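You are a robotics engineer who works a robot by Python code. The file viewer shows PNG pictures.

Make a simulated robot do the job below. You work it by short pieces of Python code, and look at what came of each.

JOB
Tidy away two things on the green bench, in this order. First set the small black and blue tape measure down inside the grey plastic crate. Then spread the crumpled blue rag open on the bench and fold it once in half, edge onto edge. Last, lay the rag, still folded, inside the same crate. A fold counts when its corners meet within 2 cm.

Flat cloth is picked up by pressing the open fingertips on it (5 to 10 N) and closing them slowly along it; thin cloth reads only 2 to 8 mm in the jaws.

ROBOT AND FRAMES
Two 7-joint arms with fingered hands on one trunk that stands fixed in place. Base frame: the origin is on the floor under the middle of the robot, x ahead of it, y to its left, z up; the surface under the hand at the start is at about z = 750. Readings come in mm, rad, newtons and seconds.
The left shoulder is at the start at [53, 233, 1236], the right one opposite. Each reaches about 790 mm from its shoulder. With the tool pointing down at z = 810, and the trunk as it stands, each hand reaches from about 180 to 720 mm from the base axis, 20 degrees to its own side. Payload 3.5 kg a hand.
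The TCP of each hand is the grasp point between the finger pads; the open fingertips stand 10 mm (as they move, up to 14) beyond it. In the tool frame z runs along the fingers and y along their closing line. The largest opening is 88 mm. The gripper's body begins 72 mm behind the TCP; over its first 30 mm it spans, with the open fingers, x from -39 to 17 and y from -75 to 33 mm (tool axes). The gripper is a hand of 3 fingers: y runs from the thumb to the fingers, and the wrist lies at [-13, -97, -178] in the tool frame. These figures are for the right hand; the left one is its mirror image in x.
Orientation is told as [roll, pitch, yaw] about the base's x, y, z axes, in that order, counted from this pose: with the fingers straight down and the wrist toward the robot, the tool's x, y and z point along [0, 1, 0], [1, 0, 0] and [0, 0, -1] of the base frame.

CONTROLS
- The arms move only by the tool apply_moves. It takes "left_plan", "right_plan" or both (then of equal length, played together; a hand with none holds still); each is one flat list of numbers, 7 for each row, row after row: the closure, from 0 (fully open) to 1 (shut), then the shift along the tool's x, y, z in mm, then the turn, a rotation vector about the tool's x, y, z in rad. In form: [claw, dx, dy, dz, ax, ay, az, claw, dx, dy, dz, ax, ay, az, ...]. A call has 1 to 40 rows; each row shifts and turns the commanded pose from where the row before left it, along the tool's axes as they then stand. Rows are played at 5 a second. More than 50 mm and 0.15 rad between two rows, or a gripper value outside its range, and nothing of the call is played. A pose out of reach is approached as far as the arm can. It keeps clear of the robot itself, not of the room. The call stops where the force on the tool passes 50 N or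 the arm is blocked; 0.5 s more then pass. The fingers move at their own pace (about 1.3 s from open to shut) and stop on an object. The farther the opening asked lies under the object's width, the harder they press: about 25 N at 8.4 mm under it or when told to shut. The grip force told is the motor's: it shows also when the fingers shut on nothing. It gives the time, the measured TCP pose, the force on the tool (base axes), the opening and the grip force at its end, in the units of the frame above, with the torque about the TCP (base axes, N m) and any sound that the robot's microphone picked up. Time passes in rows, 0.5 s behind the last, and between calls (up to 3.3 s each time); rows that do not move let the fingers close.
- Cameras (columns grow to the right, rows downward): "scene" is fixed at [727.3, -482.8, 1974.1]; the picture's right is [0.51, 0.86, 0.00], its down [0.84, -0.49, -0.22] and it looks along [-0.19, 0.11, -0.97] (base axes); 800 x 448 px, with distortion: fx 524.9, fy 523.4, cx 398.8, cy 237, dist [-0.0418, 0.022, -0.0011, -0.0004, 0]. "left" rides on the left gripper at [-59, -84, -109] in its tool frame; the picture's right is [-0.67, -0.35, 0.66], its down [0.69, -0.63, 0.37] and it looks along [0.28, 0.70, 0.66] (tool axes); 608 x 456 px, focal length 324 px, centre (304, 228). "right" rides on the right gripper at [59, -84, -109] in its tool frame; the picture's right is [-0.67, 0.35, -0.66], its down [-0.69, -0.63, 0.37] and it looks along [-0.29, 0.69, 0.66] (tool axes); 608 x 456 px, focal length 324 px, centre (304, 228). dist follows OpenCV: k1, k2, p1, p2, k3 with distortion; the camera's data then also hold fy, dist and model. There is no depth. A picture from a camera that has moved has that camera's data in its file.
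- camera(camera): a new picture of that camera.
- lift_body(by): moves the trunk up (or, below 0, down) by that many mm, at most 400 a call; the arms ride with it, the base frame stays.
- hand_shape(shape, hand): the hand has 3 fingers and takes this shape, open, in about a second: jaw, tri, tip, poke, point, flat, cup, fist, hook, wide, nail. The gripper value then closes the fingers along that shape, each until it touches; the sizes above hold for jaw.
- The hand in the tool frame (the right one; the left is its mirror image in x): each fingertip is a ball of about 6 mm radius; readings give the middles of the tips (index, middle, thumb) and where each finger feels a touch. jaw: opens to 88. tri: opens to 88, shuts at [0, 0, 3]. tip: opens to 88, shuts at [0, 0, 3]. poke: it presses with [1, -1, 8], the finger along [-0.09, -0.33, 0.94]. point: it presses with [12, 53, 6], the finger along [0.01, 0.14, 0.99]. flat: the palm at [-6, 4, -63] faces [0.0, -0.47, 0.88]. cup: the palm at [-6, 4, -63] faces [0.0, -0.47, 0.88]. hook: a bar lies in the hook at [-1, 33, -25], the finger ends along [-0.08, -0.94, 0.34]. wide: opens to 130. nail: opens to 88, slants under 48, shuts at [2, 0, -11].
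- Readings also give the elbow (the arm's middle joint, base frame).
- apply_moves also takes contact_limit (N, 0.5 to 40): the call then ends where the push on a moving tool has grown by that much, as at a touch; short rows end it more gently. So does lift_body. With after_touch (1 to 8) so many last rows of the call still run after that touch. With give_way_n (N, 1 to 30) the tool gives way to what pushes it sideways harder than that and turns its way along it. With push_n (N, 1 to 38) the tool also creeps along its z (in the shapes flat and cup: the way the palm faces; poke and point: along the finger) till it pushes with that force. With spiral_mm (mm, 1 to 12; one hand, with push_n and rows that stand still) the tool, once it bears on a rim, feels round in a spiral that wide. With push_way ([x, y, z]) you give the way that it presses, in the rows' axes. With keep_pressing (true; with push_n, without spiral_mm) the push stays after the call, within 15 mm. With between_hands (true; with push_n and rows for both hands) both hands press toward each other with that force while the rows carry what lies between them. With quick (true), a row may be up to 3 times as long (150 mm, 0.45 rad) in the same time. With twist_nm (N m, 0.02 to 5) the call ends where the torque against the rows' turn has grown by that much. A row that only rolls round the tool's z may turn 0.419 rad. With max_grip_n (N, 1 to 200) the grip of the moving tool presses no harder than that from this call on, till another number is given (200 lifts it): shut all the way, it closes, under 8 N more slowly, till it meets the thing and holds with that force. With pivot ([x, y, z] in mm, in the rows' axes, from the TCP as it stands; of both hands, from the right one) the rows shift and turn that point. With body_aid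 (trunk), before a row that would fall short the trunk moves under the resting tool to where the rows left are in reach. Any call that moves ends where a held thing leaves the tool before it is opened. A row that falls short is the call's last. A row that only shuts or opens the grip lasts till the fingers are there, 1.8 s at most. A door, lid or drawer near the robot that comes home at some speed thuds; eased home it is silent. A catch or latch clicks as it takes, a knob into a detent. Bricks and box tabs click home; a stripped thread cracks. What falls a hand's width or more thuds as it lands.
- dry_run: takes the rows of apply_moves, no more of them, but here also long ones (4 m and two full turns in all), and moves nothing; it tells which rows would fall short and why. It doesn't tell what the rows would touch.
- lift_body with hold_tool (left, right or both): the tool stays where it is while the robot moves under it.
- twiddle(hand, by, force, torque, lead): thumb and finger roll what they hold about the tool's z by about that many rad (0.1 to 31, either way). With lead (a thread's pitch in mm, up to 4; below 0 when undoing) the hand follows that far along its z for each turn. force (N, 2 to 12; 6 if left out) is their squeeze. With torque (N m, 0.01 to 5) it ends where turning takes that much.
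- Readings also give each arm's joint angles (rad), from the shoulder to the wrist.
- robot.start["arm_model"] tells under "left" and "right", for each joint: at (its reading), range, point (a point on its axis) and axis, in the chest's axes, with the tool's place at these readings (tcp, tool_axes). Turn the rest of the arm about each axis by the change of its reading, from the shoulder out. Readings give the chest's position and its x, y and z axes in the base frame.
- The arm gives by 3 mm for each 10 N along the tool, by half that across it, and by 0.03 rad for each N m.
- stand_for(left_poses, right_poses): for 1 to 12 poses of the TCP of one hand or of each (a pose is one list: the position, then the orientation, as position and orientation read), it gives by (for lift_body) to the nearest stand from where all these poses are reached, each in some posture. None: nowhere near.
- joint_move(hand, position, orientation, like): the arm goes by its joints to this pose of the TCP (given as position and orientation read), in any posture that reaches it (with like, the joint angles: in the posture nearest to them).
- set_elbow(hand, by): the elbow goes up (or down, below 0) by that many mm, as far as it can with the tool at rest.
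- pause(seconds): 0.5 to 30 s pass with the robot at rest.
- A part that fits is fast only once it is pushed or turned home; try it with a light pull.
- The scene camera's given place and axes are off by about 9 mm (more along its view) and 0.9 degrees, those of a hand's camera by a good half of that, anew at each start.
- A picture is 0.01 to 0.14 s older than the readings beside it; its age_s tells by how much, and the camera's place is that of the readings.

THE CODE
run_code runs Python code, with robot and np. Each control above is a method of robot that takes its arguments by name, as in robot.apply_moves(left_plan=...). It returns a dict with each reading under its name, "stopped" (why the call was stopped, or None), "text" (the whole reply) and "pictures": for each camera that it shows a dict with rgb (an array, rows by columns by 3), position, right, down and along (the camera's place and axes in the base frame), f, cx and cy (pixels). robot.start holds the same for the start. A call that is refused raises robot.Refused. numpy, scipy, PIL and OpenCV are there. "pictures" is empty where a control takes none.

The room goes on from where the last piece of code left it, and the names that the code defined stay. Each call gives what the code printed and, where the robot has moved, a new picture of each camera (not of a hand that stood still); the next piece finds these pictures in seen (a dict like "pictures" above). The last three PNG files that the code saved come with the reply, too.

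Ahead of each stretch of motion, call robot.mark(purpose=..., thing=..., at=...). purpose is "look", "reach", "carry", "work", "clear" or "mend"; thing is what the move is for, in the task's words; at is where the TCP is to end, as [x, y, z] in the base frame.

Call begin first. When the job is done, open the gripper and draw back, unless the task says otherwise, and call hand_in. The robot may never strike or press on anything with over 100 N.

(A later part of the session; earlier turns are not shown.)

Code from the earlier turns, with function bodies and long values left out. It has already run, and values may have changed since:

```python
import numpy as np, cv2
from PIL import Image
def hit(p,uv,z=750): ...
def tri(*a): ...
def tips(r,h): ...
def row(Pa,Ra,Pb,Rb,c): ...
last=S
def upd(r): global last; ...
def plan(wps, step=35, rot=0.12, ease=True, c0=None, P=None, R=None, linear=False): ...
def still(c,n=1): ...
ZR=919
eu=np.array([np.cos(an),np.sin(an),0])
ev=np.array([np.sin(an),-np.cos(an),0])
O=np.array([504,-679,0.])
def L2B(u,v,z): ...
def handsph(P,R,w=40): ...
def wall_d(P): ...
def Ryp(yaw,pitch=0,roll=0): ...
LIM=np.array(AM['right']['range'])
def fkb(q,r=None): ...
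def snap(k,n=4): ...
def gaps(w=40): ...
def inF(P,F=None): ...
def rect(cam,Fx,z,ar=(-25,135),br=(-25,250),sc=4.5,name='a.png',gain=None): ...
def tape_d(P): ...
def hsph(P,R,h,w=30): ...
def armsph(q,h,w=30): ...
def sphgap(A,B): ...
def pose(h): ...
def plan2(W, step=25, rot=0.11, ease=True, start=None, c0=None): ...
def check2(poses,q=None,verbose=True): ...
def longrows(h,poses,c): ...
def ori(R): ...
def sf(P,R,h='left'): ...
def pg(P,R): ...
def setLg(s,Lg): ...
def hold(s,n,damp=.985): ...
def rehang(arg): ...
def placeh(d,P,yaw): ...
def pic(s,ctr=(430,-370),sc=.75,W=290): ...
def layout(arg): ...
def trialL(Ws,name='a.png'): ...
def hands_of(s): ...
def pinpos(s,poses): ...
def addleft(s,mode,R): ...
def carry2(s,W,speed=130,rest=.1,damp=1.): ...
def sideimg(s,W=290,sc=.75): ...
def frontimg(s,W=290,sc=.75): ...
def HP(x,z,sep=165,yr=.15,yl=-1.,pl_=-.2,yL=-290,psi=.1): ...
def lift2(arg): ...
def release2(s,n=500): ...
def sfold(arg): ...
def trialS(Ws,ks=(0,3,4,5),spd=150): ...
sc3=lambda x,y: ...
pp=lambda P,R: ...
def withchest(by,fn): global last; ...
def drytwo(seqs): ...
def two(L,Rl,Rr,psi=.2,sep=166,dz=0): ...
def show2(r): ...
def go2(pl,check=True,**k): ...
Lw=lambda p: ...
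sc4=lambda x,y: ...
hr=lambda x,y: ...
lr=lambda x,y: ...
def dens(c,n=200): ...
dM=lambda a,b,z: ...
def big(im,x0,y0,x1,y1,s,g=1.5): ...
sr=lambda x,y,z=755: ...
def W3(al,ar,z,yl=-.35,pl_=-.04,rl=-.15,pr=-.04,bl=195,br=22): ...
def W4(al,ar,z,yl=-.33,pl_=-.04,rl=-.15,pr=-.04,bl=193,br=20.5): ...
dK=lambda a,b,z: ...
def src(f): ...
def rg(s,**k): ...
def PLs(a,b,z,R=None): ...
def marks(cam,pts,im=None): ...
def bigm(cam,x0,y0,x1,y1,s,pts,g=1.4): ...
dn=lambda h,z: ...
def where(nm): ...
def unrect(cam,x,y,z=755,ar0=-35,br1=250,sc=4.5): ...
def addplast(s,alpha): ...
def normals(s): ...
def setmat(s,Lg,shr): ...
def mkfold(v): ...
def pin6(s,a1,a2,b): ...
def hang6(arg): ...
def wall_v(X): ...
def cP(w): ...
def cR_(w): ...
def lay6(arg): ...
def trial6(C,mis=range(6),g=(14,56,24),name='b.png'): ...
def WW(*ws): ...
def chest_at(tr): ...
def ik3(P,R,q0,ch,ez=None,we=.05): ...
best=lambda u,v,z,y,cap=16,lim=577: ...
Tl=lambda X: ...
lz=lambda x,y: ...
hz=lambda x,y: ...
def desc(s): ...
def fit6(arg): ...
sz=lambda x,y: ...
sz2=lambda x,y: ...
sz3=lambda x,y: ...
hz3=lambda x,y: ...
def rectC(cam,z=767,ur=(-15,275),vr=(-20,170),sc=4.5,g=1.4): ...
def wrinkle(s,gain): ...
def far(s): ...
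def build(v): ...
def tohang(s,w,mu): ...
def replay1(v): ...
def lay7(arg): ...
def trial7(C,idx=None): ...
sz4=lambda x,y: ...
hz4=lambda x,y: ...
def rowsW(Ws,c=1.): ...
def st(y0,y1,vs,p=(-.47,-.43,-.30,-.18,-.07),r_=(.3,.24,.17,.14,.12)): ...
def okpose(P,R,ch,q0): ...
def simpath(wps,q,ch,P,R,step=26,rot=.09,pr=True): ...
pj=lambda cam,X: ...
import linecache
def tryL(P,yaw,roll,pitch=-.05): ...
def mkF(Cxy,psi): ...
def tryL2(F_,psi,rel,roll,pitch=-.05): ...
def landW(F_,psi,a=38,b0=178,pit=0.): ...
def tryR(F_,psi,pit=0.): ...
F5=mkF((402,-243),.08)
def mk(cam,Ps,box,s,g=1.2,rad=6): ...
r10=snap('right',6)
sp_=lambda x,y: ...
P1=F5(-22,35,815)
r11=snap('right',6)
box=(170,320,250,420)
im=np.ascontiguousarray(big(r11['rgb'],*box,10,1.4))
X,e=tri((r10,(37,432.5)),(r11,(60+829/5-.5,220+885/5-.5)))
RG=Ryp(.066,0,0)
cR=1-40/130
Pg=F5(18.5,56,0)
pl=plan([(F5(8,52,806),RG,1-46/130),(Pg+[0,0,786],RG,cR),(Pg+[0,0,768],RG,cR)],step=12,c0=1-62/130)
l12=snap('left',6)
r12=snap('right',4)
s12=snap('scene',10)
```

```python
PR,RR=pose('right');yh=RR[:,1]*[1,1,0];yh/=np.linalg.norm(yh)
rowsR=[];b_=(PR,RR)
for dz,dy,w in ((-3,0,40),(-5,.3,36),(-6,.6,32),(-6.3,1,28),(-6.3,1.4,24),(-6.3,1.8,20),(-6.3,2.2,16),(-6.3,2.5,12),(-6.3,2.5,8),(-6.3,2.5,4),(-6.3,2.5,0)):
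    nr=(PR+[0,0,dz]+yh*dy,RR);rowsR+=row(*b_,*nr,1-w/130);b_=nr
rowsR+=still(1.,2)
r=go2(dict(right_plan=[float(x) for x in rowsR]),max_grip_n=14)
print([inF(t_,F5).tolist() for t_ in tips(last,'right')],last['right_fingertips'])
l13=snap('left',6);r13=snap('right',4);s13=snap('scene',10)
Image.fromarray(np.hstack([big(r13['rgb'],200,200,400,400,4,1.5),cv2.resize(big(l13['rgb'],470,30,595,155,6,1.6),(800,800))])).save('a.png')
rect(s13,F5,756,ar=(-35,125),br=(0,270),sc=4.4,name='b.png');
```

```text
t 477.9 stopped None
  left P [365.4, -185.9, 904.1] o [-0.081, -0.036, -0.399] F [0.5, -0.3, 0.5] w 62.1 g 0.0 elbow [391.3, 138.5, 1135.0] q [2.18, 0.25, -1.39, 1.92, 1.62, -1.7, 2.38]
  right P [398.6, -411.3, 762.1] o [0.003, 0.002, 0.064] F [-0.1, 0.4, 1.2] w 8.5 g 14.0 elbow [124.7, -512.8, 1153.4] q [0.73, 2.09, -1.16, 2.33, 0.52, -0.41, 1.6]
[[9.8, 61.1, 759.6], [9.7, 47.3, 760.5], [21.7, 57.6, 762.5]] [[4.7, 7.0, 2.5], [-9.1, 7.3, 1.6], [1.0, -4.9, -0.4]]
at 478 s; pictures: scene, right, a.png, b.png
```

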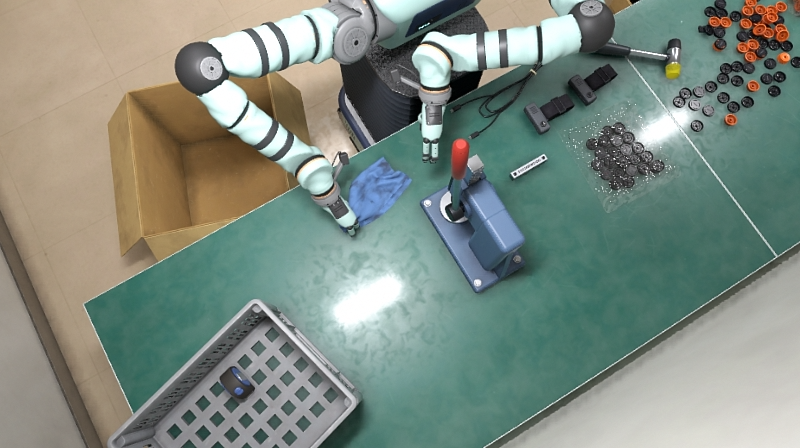

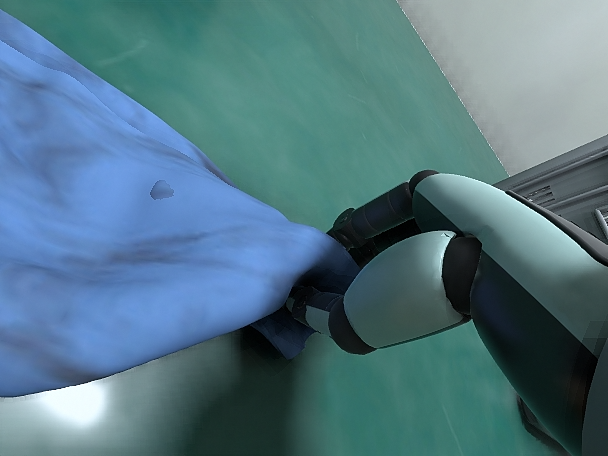

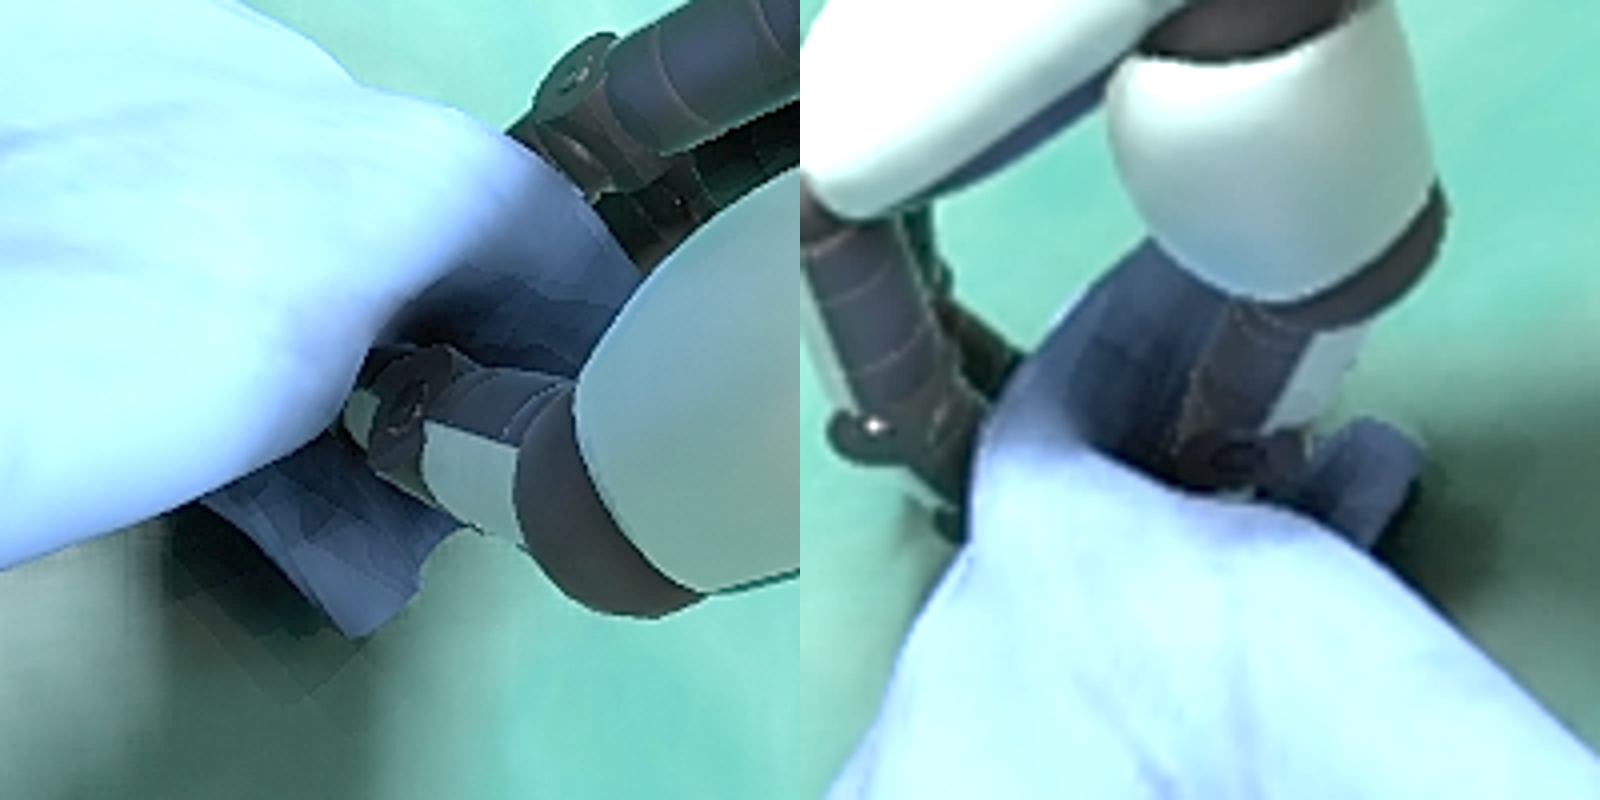

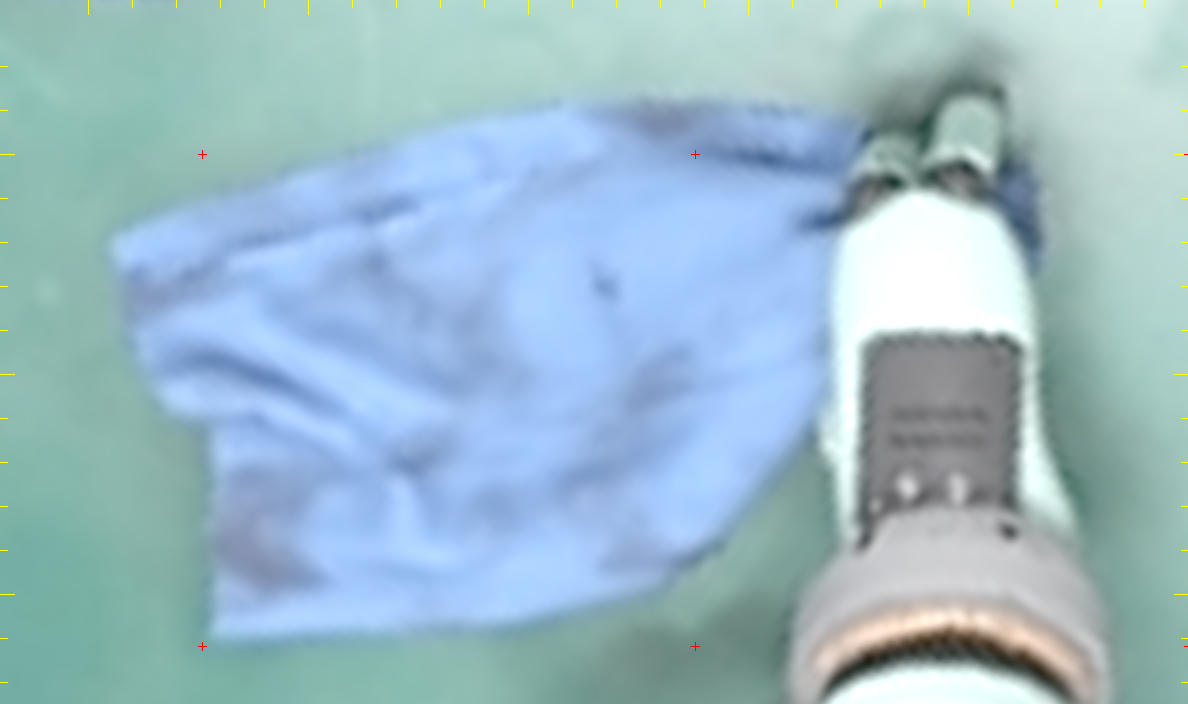

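```python
PG2,RG2=pose('right');dF=lambda da,db,dz:F5(da,db,dz)-F5(0,0,0)
robot.mark(purpose='carry',thing='blue rag',at=[float(x) for x in L2B(60,76,842)])
pl=plan([(PG2+[0,0,10],RG,1.),(PG2+dF(6,12,52),RG,1.)],step=9,rot=.05)
r=go2(dict(right_plan=pl),max_grip_n=14)
print([inF(t_,F5).tolist() for t_ in tips(last,'right')],last['right_fingertips'])
l14=snap('left',6);r14=snap('right',4);s14=snap('scene',12)
Image.fromarray(np.hstack([big(r14['rgb'],200,200,400,400,4,1.5),cv2.resize(big(l14['rgb'],460,0,608,148,6,1.6),(800,800))])).save('a.png')
rect(s14,F5,756,ar=(-35,125),br=(0,270),sc=4.4,name='b.png');
```

```text
t 479.8 stopped None
  left P [365.4, -185.9, 904.1] o [-0.081, -0.036, -0.399] F [0.4, 0.4, -0.3] w 62.1 g 0.2 elbow [391.3, 138.5, 1135.0] q [2.18, 0.25, -1.39, 1.92, 1.62, -1.7, 2.38]
  right P [391.7, -400.0, 813.5] o [0.0, -0.001, 0.071] F [-0.3, 0.1, 0.9] w 8.5 g 14.1 elbow [106.0, -487.0, 1200.0] q [0.69, 2.27, -1.02, 2.43, 0.74, -0.35, 1.48]
[[15.8, 73.0, 811.0], [15.6, 59.2, 811.9], [27.7, 69.4, 813.9]] [[4.7, 7.0, 2.5], [-9.1, 7.3, 1.6], [1.0, -4.9, -0.4]]
at 480 s; pictures: scene, right, a.png, b.png
```

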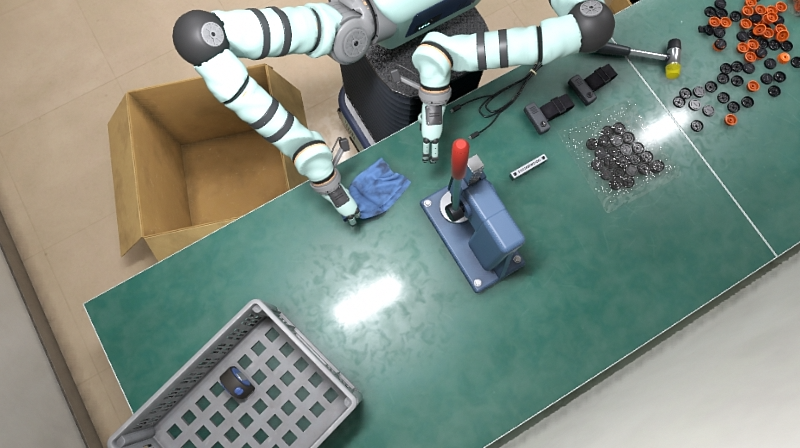

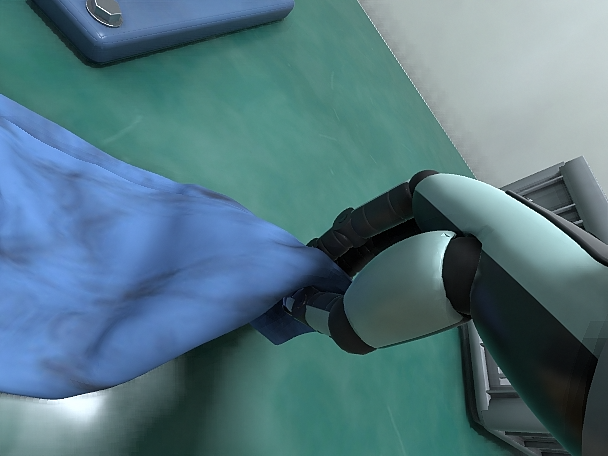

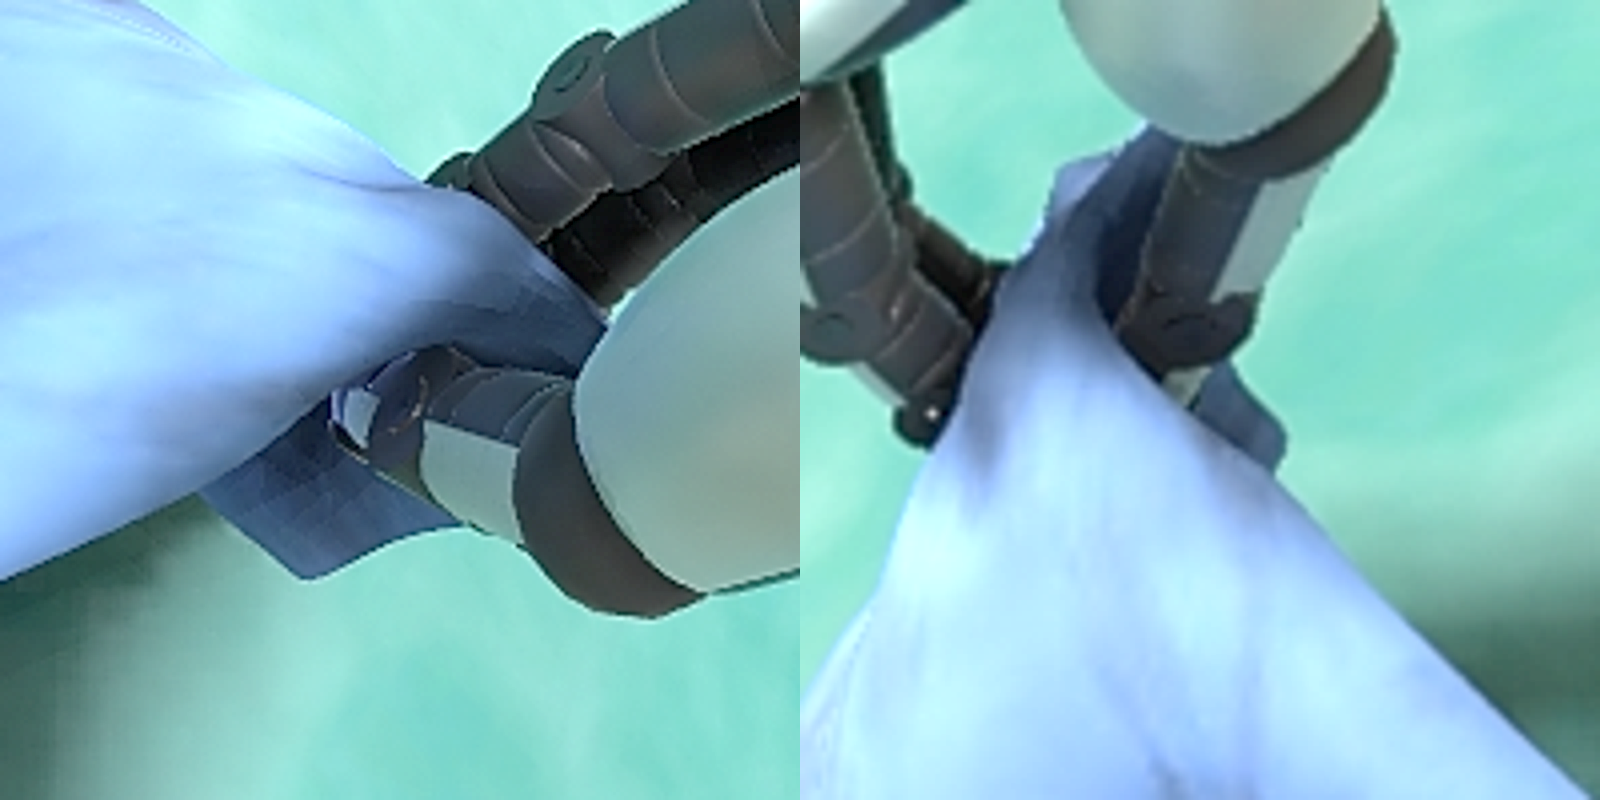

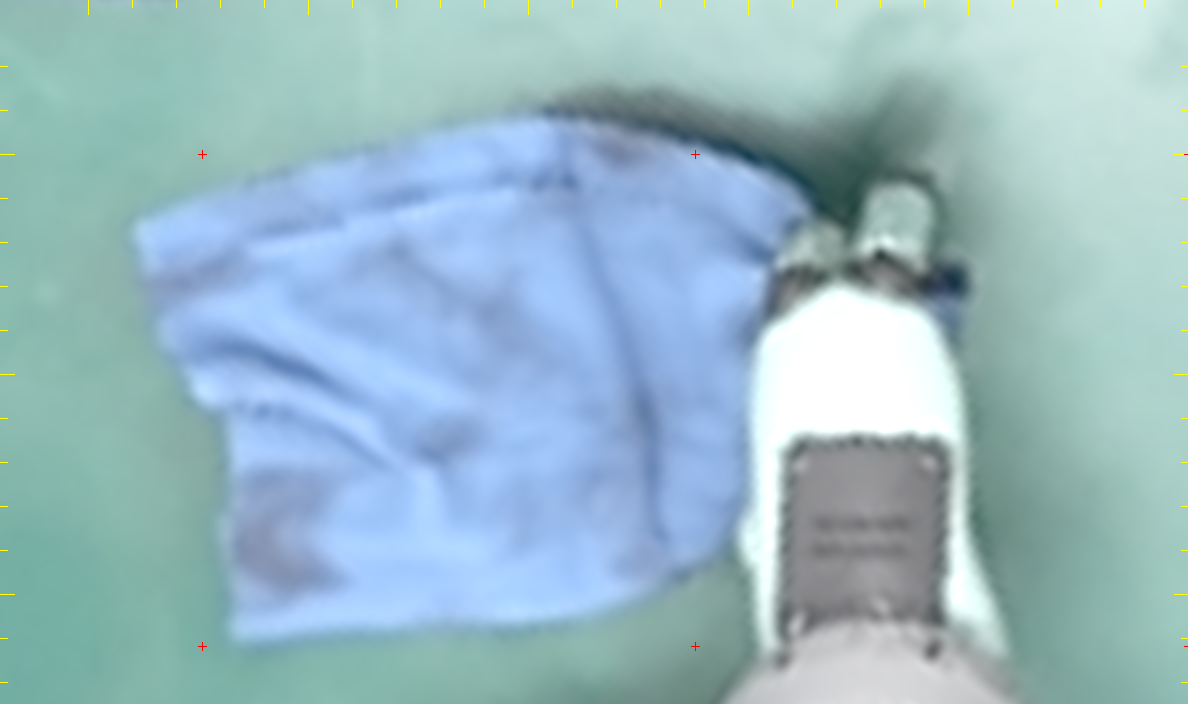

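```python
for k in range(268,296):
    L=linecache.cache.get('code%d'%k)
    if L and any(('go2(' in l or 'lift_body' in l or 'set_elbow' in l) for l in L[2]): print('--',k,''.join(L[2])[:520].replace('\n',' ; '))
q=np.array(last['right_joint angles']);ch={k:last[k] for k in ('chest position','chest axes')};P,R=pose('right')
wpL=[(F5(24,100,875),Ryp(.07,0,.05),1.),(F5(20,116,945),Ryp(.05,-.02,.1),1.),(F5(8,108,975),Ryp(.02,-.04,.1),1.)]
q1=simpath(wpL,q,ch,P,R)
wpC=[((470,-425,1095),Ryp(-.15,-.2),1.),(L2B(105,-115,1143),Ryp(-.5,-.4),1.),(L2B(135,-10,1146),Ryp(-.72,-.5),1.),(L2B(155,55,1135),Ryp(-.85,-.62),1.),(L2B(190,62,1055),Ryp(-1.25,-.57,.25),1.)]
q2=simpath(wpC,q1,ch,np.array(wpL[-1][0]),wpL[-1][1])
```

```text
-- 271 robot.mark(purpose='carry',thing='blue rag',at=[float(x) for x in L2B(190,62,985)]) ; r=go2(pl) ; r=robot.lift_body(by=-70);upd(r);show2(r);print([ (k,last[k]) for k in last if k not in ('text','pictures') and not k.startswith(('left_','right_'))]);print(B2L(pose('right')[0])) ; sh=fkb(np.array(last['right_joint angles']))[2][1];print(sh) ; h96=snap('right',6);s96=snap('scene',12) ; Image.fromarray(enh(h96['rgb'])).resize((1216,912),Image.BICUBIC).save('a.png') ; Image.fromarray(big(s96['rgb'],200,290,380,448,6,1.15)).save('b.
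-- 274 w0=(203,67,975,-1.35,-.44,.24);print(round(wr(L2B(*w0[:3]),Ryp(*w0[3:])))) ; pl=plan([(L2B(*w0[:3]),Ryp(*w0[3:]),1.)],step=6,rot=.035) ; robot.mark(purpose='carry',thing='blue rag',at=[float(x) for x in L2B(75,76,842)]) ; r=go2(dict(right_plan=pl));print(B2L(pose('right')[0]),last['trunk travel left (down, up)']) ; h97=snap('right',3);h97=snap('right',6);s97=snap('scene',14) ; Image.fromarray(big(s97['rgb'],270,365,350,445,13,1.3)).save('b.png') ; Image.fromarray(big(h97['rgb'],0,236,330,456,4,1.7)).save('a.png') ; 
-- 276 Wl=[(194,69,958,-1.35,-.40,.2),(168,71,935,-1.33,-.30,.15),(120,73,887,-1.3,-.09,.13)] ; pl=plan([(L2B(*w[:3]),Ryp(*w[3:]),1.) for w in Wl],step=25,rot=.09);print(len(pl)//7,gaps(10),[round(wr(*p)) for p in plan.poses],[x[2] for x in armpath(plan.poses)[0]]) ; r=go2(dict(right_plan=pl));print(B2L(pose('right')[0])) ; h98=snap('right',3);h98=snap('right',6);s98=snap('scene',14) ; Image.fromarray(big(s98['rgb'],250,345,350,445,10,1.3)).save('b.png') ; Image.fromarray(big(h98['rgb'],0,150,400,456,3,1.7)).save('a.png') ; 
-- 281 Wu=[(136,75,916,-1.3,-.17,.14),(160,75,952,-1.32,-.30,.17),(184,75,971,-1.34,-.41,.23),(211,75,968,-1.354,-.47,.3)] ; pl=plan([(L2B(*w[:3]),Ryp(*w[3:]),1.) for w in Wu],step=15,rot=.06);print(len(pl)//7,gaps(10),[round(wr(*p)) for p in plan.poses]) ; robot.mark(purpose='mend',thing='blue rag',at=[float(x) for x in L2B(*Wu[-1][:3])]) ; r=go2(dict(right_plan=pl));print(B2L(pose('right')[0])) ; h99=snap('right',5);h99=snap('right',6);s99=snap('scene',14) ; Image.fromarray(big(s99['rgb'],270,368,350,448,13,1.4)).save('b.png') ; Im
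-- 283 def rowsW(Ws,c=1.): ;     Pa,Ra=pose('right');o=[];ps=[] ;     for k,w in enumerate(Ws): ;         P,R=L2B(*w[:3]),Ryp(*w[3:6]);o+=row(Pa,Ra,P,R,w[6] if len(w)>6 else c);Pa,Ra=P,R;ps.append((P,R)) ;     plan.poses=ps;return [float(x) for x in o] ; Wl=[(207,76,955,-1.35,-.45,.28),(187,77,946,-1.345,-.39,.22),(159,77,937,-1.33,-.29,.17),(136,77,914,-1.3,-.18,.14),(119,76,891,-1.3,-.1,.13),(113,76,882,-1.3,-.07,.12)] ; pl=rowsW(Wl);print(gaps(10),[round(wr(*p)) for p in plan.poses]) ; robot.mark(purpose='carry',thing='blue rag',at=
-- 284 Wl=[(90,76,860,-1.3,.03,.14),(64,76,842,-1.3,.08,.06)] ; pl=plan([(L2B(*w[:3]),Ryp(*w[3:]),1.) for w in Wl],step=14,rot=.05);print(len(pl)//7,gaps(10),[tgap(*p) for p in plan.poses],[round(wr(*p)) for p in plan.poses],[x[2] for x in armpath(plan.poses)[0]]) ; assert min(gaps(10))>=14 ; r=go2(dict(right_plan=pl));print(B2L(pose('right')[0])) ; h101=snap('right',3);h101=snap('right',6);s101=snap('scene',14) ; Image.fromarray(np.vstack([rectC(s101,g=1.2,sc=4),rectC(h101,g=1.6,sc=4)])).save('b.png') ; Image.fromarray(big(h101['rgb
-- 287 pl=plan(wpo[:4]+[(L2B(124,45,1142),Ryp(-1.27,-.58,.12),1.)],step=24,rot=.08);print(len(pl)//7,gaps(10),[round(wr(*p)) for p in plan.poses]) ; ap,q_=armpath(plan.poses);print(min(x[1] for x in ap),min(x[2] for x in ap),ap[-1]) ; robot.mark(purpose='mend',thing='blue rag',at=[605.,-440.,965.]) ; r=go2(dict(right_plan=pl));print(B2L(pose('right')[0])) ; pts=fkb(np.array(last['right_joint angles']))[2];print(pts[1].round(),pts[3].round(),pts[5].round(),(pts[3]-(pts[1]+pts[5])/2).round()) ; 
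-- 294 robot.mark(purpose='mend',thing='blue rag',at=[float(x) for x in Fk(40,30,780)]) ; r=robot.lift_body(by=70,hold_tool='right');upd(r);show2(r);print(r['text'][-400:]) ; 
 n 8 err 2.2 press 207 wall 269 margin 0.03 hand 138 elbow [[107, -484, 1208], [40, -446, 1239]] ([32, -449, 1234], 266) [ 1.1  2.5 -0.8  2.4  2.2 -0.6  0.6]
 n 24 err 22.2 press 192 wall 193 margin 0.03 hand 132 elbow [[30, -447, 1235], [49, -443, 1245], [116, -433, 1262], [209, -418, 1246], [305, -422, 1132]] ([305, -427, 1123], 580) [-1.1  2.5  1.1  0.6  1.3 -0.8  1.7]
at 480 s; pictures: none, as the robot has not moved
```

```python
print(LIM.round(2).tolist())
for ez in (1170,1150,1130):
    qa=q.copy()
    for it in range(25): qa,e,g,E,d=ik3(P,R,qa,ch,ez=ez,we=.05)
    print(ez,E,qa.round(2),round(e,2),d)
    q1=simpath(wpL,qa,ch,P,R);q2=simpath(wpC,q1,ch,np.array(wpL[-1][0]),wpL[-1][1])
print('after lift:')
q1=simpath(wpL,q,ch,P,R,pr=False)
for ez in (1190,1160,1130):
    qa=q1.copy()
    for it in range(25): qa,e,g,E,d=ik3(wpL[-1][0],wpL[-1][1],qa,ch,ez=ez,we=.05)
    print(ez,E,qa.round(2),round(e,2),d);q2=simpath(wpC,qa,ch,np.array(wpL[-1][0]),wpL[-1][1])
```

```text
[[-1.15, 2.97], [-0.4, 2.57], [-2.57, 2.57], [0.03, 2.51], [-2.86, 2.86], [-2.86, 2.86], [-3.0, 3.0]]
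1170 [88, -507, 1170] [ 1.1  2.2 -1.4  2.4  1.  -0.5  1.2] 0.0 259
 n 8 err 2.2 press 207 wall 269 margin 0.03 hand 138 elbow [[84, -503, 1175], [40, -446, 1239]] ([32, -449, 1234], 266) [ 1.1  2.5 -0.8  2.4  2.2 -0.6  0.6]
 n 24 err 22.2 press 192 wall 193 margin 0.03 hand 132 elbow [[30, -447, 1235], [49, -443, 1245], [116, -433, 1262], [209, -418, 1246], [305, -422, 1132]] ([305, -427, 1123], 580) [-1.1  2.5  1.1  0.6  1.3 -0.8  1.7]
1150 [76, -514, 1150] [ 1.4  2.2 -1.7  2.4  1.1 -0.5  1.1] 0.0 259
 n 8 err 2.2 press 207 wall 269 margin 0.03 hand 138 elbow [[71, -512, 1153], [40, -446, 1239]] ([32, -449, 1234], 266) [ 1.1  2.5 -0.8  2.4  2.2 -0.6  0.6]
 n 24 err 22.2 press 192 wall 193 margin 0.03 hand 132 elbow [[30, -447, 1235], [49, -443, 1245], [116, -433, 1262], [209, -418, 1246], [305, -422, 1132]] ([305, -427, 1123], 580) [-1.1  2.5  1.1  0.6  1.3 -0.8  1.7]
1130 [65, -519, 1130] [ 1.7  2.2 -1.9  2.4  1.1 -0.6  1. ] 0.0 260
 n 8 err 2.3 press 207 wall 269 margin 0.03 hand 138 elbow [[60, -518, 1131], [65, -522, 1001]] ([80, -528, 1022], 263) [ 2.9  2.4 -2.1  2.4  2.  -1.7  1.1]
 n 24 err 0.0 press 192 wall 196 margin 0.03 hand 132 elbow [[84, -529, 1030], [120, -530, 1094], [152, -518, 1145], [202, -492, 1183], [295, -447, 1174]] ([332, -428, 1143], 575) [ 2.1  1.2 -2.2  0.6  1.4 -0.9  1.7]
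after lift:
1190 [31, -483, 1190] [ 1.4  2.4 -1.   2.4  2.1 -0.8  0.8] 0.0 263
 n 24 err 0.0 press 192 wall 194 margin 0.12 hand 132 elbow [[31, -482, 1191], [63, -490, 1192], [151, -517, 1145], [240, -507, 1100], [314, -463, 1089]] ([338, -444, 1065], 575) [ 1.6  1.2 -0.6  0.6  0.6 -1.2  1.4]
1160 [34, -500, 1160] [ 1.6  2.4 -1.2  2.4  2.  -1.   0.9] 0.0 260
 n 24 err 0.0 press 192 wall 196 margin 0.11 hand 132 elbow [[36, -500, 1160], [78, -510, 1161], [151, -518, 1145], [225, -507, 1125], [305, -466, 1106]] ([332, -448, 1081], 575) [ 1.6  1.2 -0.9  0.7  0.8 -1.1  1.5]
1130 [40, -513, 1130] [ 1.9  2.3 -1.4  2.4  2.  -1.1  0.9] 0.0 259
 n 24 err 0.0 press 192 wall 196 margin 0.11 hand 132 elbow [[43, -514, 1131], [90, -520, 1140], [152, -518, 1145], [217, -505, 1141], [299, -466, 1124]] ([329, -448, 1097], 575) [ 1.8  1.3 -1.3  0.7  0.9 -1.1  1.6]
at 480 s; pictures: none, as the robot has not moved
```

```python
wpL=[(F5(12,92,875),Ryp(.07,.05,.08),1.),(F5(-8,100,940),Ryp(.05,.08,.12),1.),(F5(-24,92,972),Ryp(.02,.05,.12),1.)]
for ez in (None,1165,1145):
    qa=q.copy()
    if ez:
        for it in range(25): qa,e,g,E,d=ik3(P,R,qa,ch,ez=ez,we=.05)
    print(ez,qa.round(2))
    q1=simpath(wpL,qa,ch,P,R);q2=simpath(wpC,q1,ch,np.array(wpL[-1][0]),wpL[-1][1])
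print([np.round(pj(l14,F5(a_,b_,z))) for a_,b_,z in ((-40,135,812),(40,120,812))])
```

```text
None [ 0.7  2.3 -1.   2.4  0.7 -0.3  1.5]
 n 8 err 0.0 press 183 wall 266 margin 0.09 hand 133 elbow [[111, -482, 1210], [79, -466, 1228]] ([78, -466, 1228], 315) [ 0.9  2.4 -0.7  2.2  2.3 -0.7  0.6]
 n 24 err 22.2 press 183 wall 193 margin 0.03 hand 134 elbow [[72, -461, 1232], [53, -436, 1253], [121, -424, 1268], [214, -415, 1246], [305, -422, 1132]] ([305, -427, 1123], 580) [-1.1  2.5  1.1  0.6  1.3 -0.8  1.7]
1165 [ 1.2  2.2 -1.5  2.4  1.  -0.5  1.2]
 n 8 err 0.0 press 183 wall 266 margin 0.07 hand 133 elbow [[82, -506, 1170], [74, -502, 1175]] ([79, -504, 1173], 309) [ 1.3  2.2 -1.   2.2  2.1 -1.   0.8]
 n 24 err 0.0 press 183 wall 195 margin 0.29 hand 134 elbow [[75, -502, 1175], [73, -500, 1180], [156, -518, 1143], [237, -506, 1108], [312, -464, 1094]] ([336, -446, 1070], 575) [ 1.6  1.2 -0.7  0.6  0.7 -1.2  1.5]
1145 [ 1.5  2.2 -1.7  2.4  1.1 -0.6  1.1]
 n 8 err 0.0 press 183 wall 266 margin 0.07 hand 133 elbow [[70, -514, 1147], [75, -515, 1148]] ([83, -516, 1147], 307) [ 1.7  2.2 -1.2  2.2  2.1 -1.1  0.9]
 n 24 err 0.0 press 183 wall 196 margin 0.28 hand 134 elbow [[80, -516, 1148], [89, -516, 1150], [155, -518, 1145], [224, -505, 1133], [303, -466, 1114]] ([330, -448, 1088], 575) [ 1.7  1.3 -1.1  0.7  0.8 -1.1  1.6]
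[array([404., 138.]), array([513., 124.])]
at 480 s; pictures: none, as the robot has not moved
```

```python
r=robot.set_elbow(hand='right',by=-45);upd(r);show2(r)
q=np.array(last['right_joint angles']);ch={k:last[k] for k in ('chest position','chest axes')};P,R=pose('right')
q1=simpath(wpL,q,ch,P,R)
pl=plan(wpL,step=18,rot=.08)
check2({'right':plan.poses,'left':[pose('left')]*len(plan.poses)})
r=go2(dict(right_plan=pl),max_grip_n=14)
robot.pause(seconds=.8)
l15=snap('left',8);r15=snap('right',4);s15=snap('scene',12)
Image.fromarray(big(l15['rgb'],350,0,570,200,6,1.6)).save('a.png')
Image.fromarray(np.hstack([big(s15['rgb'],345,170,425,250,10,1.3),cv2.resize(big(r15['rgb'],60,176,340,456,3,1.5),(800,800))])).save('b.png')
```

```text
t 481.0 stopped None
  left P [365.3, -186.0, 904.1] o [-0.081, -0.036, -0.399] F [0.3, -0.4, 0.5] w 62.1 g 0.1 elbow [391.3, 138.5, 1135.0] q [2.18, 0.25, -1.39, 1.92, 1.62, -1.7, 2.38]
  right P [391.3, -400.1, 813.1] o [0.0, -0.001, 0.072] F [-0.1, 0.0, 0.2] w 8.5 g 13.8 elbow [78.8, -510.5, 1160.4] q [1.3, 2.21, -1.55, 2.44, 1.04, -0.52, 1.12]
 n 8 err 0.0 press 183 wall 266 margin 0.08 hand 133 elbow [[77, -509, 1161], [74, -508, 1164]] ([80, -509, 1162], 309) [ 1.5  2.2 -1.1  2.2  2.1 -1.1  0.8]
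ik,Lpress,Robst,LR [(0, 63, 147, 76), (0, 63, 143, 76), (0, 63, 142, 76), (0, 63, 145, 76), (0, 63, 144, 76), (0, 63, 139, 75), (0, 63, 136, 75), (0, 63, 132, 75), (0, 63, 131, 75), (0, 63, 133, 75), (0, 63, 134, 75)] 
 elbows {'left': [395.0, 137.0, 1132.0], 'right': [80.0, -509.0, 1163.0]} {'left': [2.18, 0.25, -1.39, 1.9, 1.61, -1.7, 2.37], 'right': [1.46, 2.2, -1.06, 2.23, 2.12, -1.06, 0.83]}
t 483.7 stopped None
  left P [365.4, -185.9, 904.2] o [-0.081, -0.036, -0.399] F [0.0, 0.4, -0.4] w 62.1 g 0.1 elbow [391.3, 138.5, 1135.0] q [2.18, 0.25, -1.39, 1.92, 1.62, -1.7, 2.38]
  right P [436.5, -372.2, 972.5] o [0.12, 0.053, 0.017] F [0.0, 1.0, 0.2] w 8.5 g 14.0 elbow [75.6, -508.6, 1163.3] q [1.47, 2.2, -1.04, 2.24, 2.12, -1.08, 0.84]
at 485 s; pictures: scene, right, a.png, b.png
```

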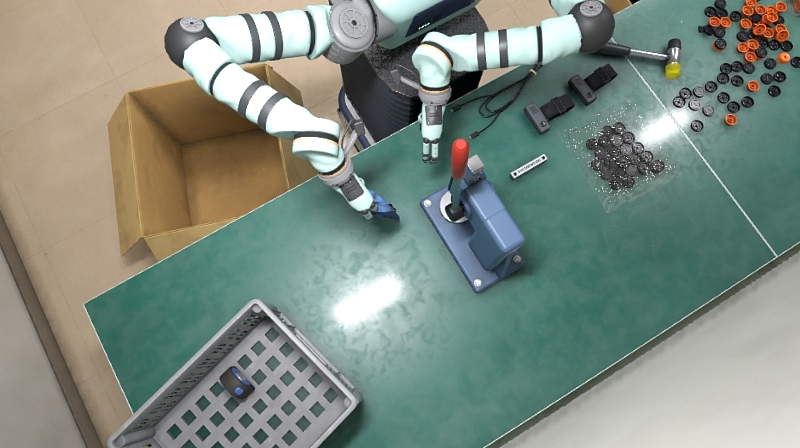

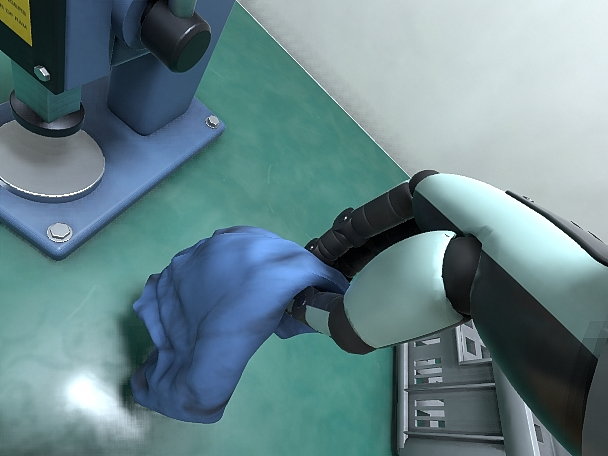

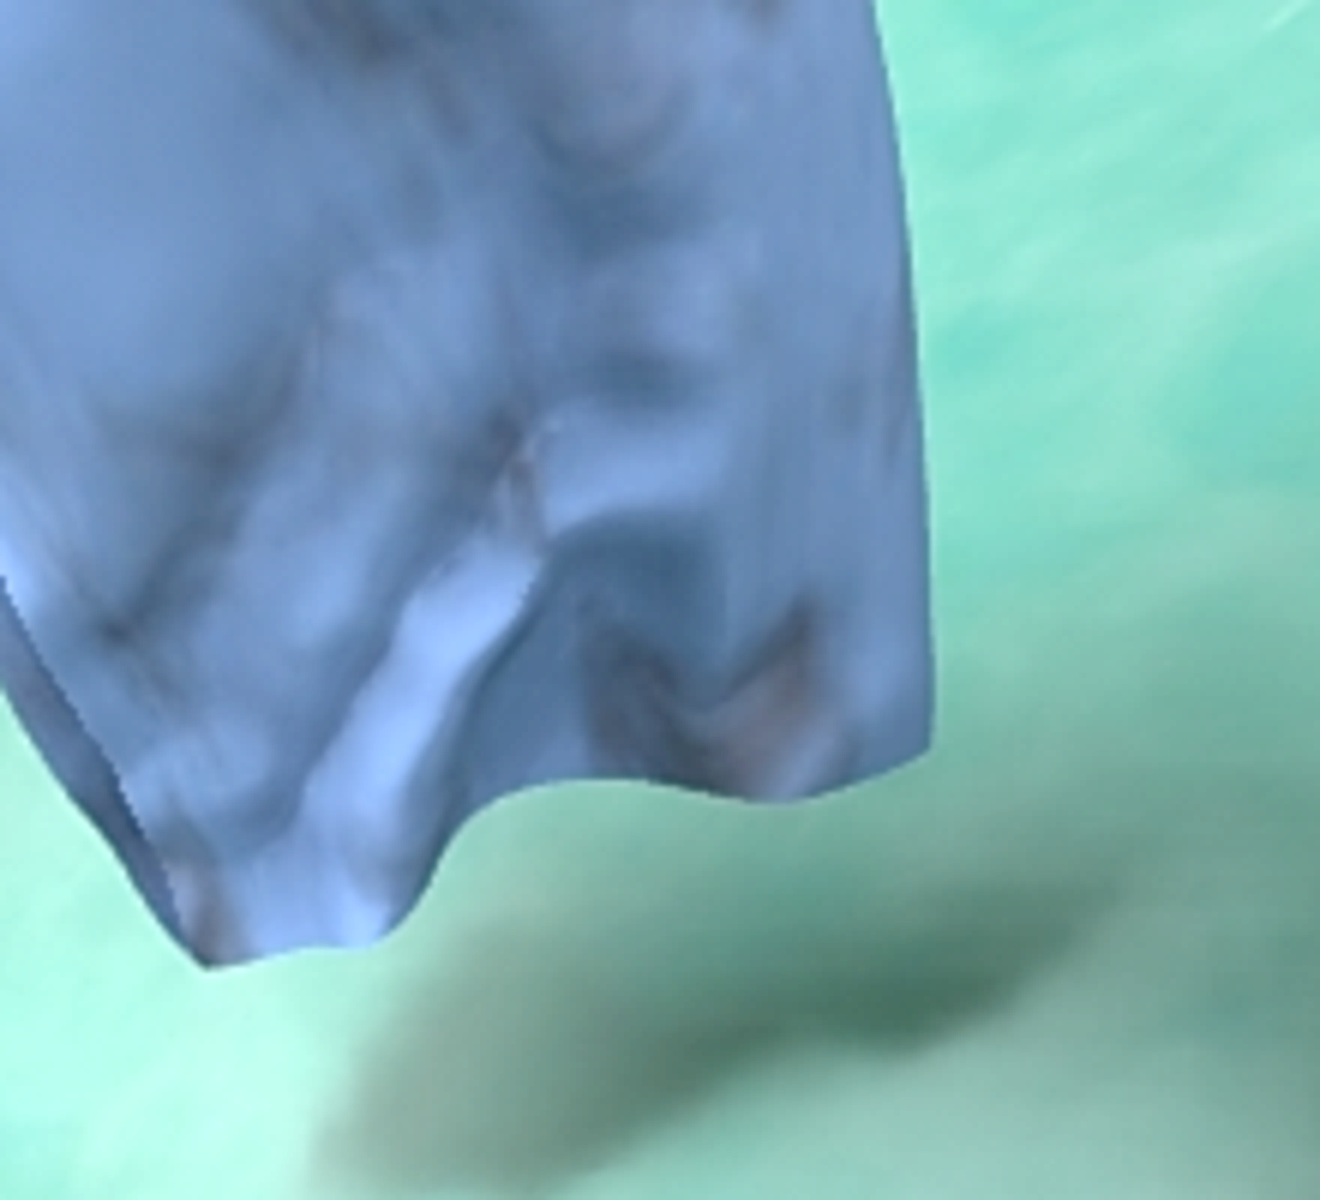

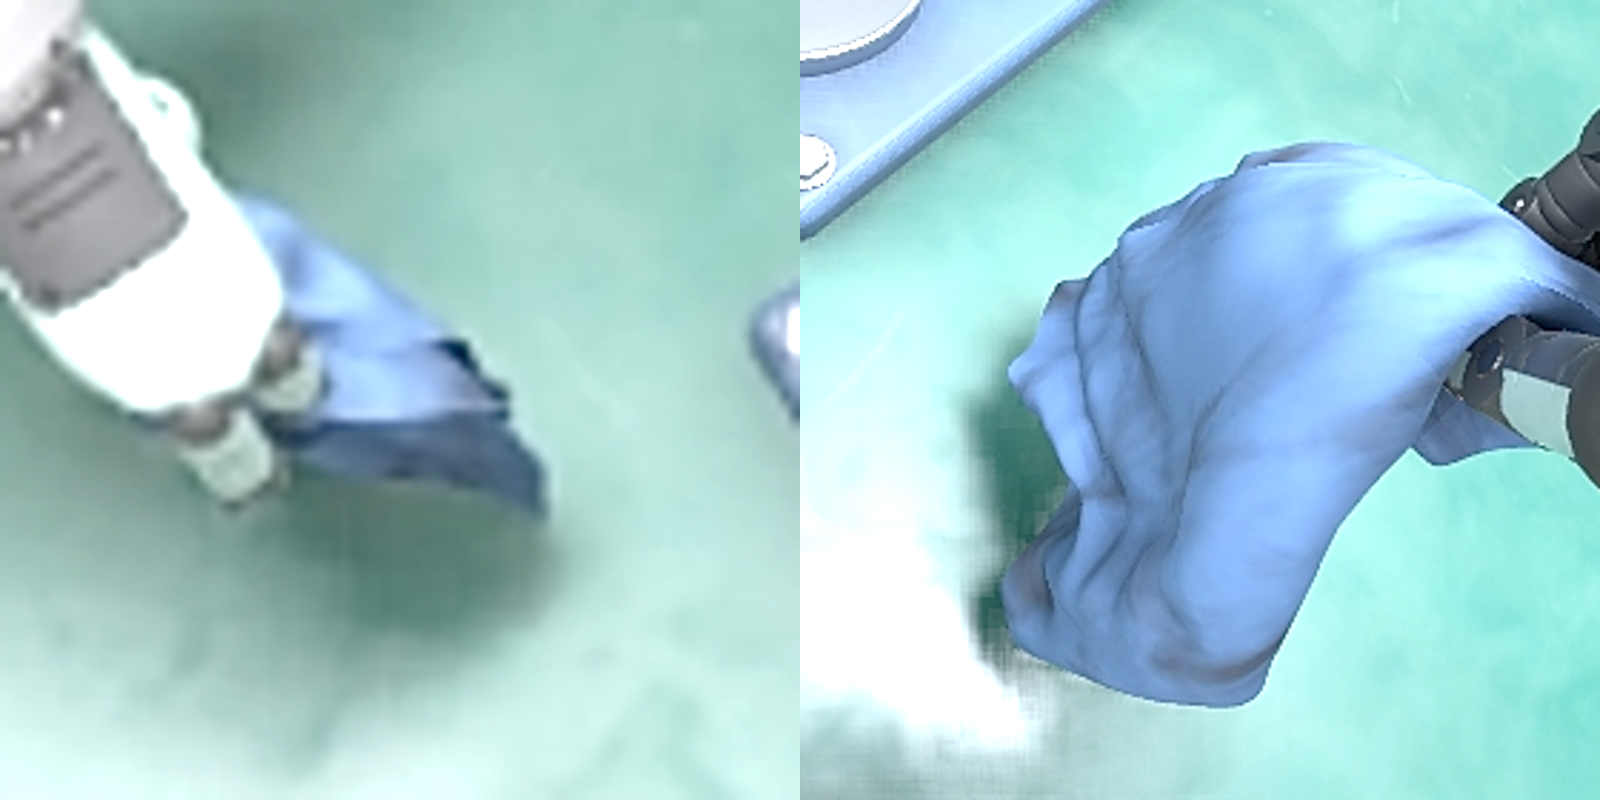

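```python
PH,RH_=pose('right');Rz=Ryp(.017,0);Tl=lambda X:np.round(Rz.T@(X-PH),0).astype(int).tolist()
rz=lambda x,y:(60+(x-800)*.35-.5,176+y*.35-.5);lz_=lambda x,y:(350+x/6-.5,y/6-.5)
for nm,pl_,prs in (('D',(207,968),((1060,283),)),('ridge end',(378,943),((1010,372),)),('stain edge',(780,800),((1003,590),)),('crease',(932,748),((1012,648),(1060,668),(1100,685)))):
    for pr in prs:
        X,e=tri((l15,lz_(*pl_)),(r15,rz(*pr)));print(nm,pr,Tl(X),e)
src(okpose);src(wall_d);src(wall_v);src(tape_d)
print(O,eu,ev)
```

```text
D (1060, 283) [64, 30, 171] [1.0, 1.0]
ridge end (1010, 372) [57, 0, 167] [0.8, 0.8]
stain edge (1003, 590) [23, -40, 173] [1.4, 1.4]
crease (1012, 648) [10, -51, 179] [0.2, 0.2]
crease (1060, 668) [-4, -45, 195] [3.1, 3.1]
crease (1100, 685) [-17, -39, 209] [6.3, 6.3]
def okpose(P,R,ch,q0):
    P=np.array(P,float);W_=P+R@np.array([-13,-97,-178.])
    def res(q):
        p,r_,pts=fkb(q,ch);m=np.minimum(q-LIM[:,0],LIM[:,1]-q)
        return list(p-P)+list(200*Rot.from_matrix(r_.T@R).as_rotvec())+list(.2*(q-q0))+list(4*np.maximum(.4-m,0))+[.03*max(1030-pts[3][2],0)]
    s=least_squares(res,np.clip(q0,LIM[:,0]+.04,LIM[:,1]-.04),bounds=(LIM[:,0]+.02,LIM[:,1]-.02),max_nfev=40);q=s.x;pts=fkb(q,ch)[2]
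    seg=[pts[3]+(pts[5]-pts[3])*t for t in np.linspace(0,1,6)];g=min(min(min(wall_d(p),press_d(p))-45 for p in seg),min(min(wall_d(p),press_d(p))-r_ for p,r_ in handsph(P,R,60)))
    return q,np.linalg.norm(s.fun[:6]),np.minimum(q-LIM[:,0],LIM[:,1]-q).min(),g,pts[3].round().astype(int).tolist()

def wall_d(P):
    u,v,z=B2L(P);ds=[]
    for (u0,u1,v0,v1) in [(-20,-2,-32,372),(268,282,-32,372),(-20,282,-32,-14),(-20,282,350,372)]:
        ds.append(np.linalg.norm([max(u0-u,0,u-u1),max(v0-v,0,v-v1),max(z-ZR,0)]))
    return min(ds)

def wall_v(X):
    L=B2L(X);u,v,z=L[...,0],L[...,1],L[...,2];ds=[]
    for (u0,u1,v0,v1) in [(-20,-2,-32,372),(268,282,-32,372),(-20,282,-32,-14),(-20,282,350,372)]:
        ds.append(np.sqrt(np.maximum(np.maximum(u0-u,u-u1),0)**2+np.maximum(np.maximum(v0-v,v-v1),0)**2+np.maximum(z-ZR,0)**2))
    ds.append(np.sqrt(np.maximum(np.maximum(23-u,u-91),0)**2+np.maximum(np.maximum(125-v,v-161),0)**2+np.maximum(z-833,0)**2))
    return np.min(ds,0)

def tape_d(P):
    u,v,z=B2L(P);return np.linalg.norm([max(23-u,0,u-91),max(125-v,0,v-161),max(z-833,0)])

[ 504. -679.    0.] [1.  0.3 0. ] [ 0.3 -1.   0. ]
at 485 s; pictures: none, as the robot has not moved
```

```python
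from scipy.optimize import minimize
src(L2B);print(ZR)
qc=np.array([1.94,1.22,-.6,.77,.7,-1.5,1.2])
def shl(tr): return fkb(qc,chest_at(tr))[2][1]
def cons_(x,z,S):
    u,v,yaw,pit,ro=x;P=L2B(u,v,z);R=Ryp(yaw,pit,ro);hs=handsph(P,R,16);X=np.array([p for p,_ in hs]);rr_=np.array([r_ for _,r_ in hs])
    W_=P+R@np.array([-13,-97,-178.]);return np.r_[wall_v(X)-rr_-17,582-np.linalg.norm(W_-S)]
def front(z,tr,vb=(70,92),sign=1,u0=130):
    S=shl(tr);best=None
    for p0 in (-.4,-.1):
        s=minimize(lambda x:-sign*x[0]*100/100,[u0,78,-1.3,p0,.15],bounds=[(20,240),vb,(-1.5,-1.1),(-.6,.3),(-.1,.35)],constraints={'type':'ineq','fun':lambda x:cons_(x,z,S)},method='SLSQP',options=dict(maxiter=300))
        if cons_(s.x,z,S).min()>-.5 and (best is None or s.fun<best.fun): best=s
    return None if best is None else best.x.round(2).tolist()
np.set_printoptions(precision=2,suppress=True)
for tr in (-55,-25,-5):
    print(tr,shl(tr).round())
    for z in (955,940,925,905,880,860,842,825): print('  ',z,front(z,tr))
```

```text
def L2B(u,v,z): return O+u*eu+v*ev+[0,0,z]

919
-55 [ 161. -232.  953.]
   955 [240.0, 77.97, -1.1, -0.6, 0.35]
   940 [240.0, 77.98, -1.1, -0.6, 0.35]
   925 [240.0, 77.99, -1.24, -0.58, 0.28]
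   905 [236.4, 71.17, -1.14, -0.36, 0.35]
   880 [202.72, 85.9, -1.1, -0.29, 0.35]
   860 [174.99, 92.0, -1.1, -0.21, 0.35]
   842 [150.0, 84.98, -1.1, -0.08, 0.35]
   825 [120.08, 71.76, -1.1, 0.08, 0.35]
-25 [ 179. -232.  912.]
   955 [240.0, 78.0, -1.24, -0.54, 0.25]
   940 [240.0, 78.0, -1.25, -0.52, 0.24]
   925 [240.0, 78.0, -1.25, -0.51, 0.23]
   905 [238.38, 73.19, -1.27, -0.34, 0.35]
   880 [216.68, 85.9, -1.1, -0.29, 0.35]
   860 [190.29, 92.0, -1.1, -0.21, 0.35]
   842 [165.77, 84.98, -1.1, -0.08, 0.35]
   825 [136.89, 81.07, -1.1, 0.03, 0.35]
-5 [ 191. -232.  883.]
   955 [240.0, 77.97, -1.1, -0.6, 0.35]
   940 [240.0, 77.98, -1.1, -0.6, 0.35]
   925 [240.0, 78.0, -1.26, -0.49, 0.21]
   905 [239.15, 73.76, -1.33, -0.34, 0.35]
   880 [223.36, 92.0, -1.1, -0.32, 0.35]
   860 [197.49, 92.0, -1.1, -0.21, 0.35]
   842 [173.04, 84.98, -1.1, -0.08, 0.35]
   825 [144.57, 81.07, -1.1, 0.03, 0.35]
at 485 s; pictures: none, as the robot has not moved
```

```python
def cons2(x,u,S,gap=15):
    z,v,yaw,pit,ro=x;P=L2B(u,v,z);R=Ryp(yaw,pit,ro);hs=handsph(P,R,44);X=np.array([p for p,_ in hs]);rr_=np.array([r_ for _,r_ in hs])
    W_=P+R@np.array([-13,-97,-178.]);return np.r_[wall_v(X)-rr_-gap,580-np.linalg.norm(W_-S)]
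for tr in (-55,-25):
  S=shl(tr);ch_=chest_at(tr)
  for u in (45,55,65,80):
    best=None
    for x0 in ([830,76,-1.3,.08,.06],[810,85,-1.5,.2,.1],[810,85,-1.15,.15,.2]):
        s=minimize(lambda x:x[0],x0,bounds=[(775,900),(60,90),(-1.55,-1.1),(-.3,.35),(-.2,.3)],constraints={'type':'ineq','fun':lambda x:cons2(x,u,S)},method='SLSQP',options=dict(maxiter=300))
        if cons2(s.x,u,S).min()>-.5 and (best is None or s.fun<best.fun): best=s
    if best is None: print(tr,u,None);continue
    x=best.x;qq=qc.copy()
    for it in range(6): qq,e,g,E,d=ik3(L2B(u,x[1],x[0]),Ryp(*x[2:]),qq,ch_,ez=1060,we=.02)
    print(tr,u,x.round(2),'active',np.where(cons2(x,u,S)<.5)[0],'ik',round(e,1),'forearm',g,E,d,qq.round(2))
```

```text
-55 45 [835.68  64.53  -1.23   0.14  -0.09] active [ 2  3  6 12 14] ik 0.0 forearm 65 [332, -468, 1034] 581 [ 2.21  1.45 -2.54  0.55  2.5  -1.28  0.99]
-55 55 [832.83  61.07  -1.1    0.17  -0.05] active [ 2  3 12 14] ik 0.0 forearm 64 [329, -471, 1033] 581 [ 2.21  1.46 -2.54  0.55  2.59 -1.23  0.81]
-55 65 [832.12  60.    -1.1    0.17   0.03] active [ 2  3 12 14] ik 0.0 forearm 63 [328, -472, 1033] 581 [ 2.21  1.47 -2.54  0.55  2.64 -1.19  0.81]
-55 80 [832.31  60.    -1.1    0.16   0.11] active [ 3 12 14] ik 0.0 forearm 60 [328, -472, 1031] 581 [ 2.2   1.47 -2.54  0.55  2.7  -1.13  0.8 ]
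-25 45 [833.28  60.    -1.19   0.19  -0.11] active [ 3  6 12 14] ik 0.0 forearm 63 [335, -472, 1011] 581 [ 2.43  1.52 -2.54  0.55  2.46 -1.43  0.95]
-25 55 [832.13  60.    -1.1    0.18  -0.05] active [ 2  3 12] ik 0.0 forearm 62 [325, -477, 1014] 578 [ 2.47  1.55 -2.54  0.6   2.45 -1.34  0.87]
-25 65 [832.1   60.    -1.1    0.17  -0.01] active [ 3 12] ik 0.0 forearm 61 [329, -475, 1012] 579 [ 2.45  1.54 -2.54  0.58  2.49 -1.32  0.86]
-25 80 [832.15  60.    -1.1    0.16   0.05] active [ 3 12 14] ik 0.0 forearm 60 [336, -472, 1009] 581 [ 2.41  1.51 -2.54  0.55  2.57 -1.29  0.85]
at 485 s; pictures: none, as the robot has not moved
```

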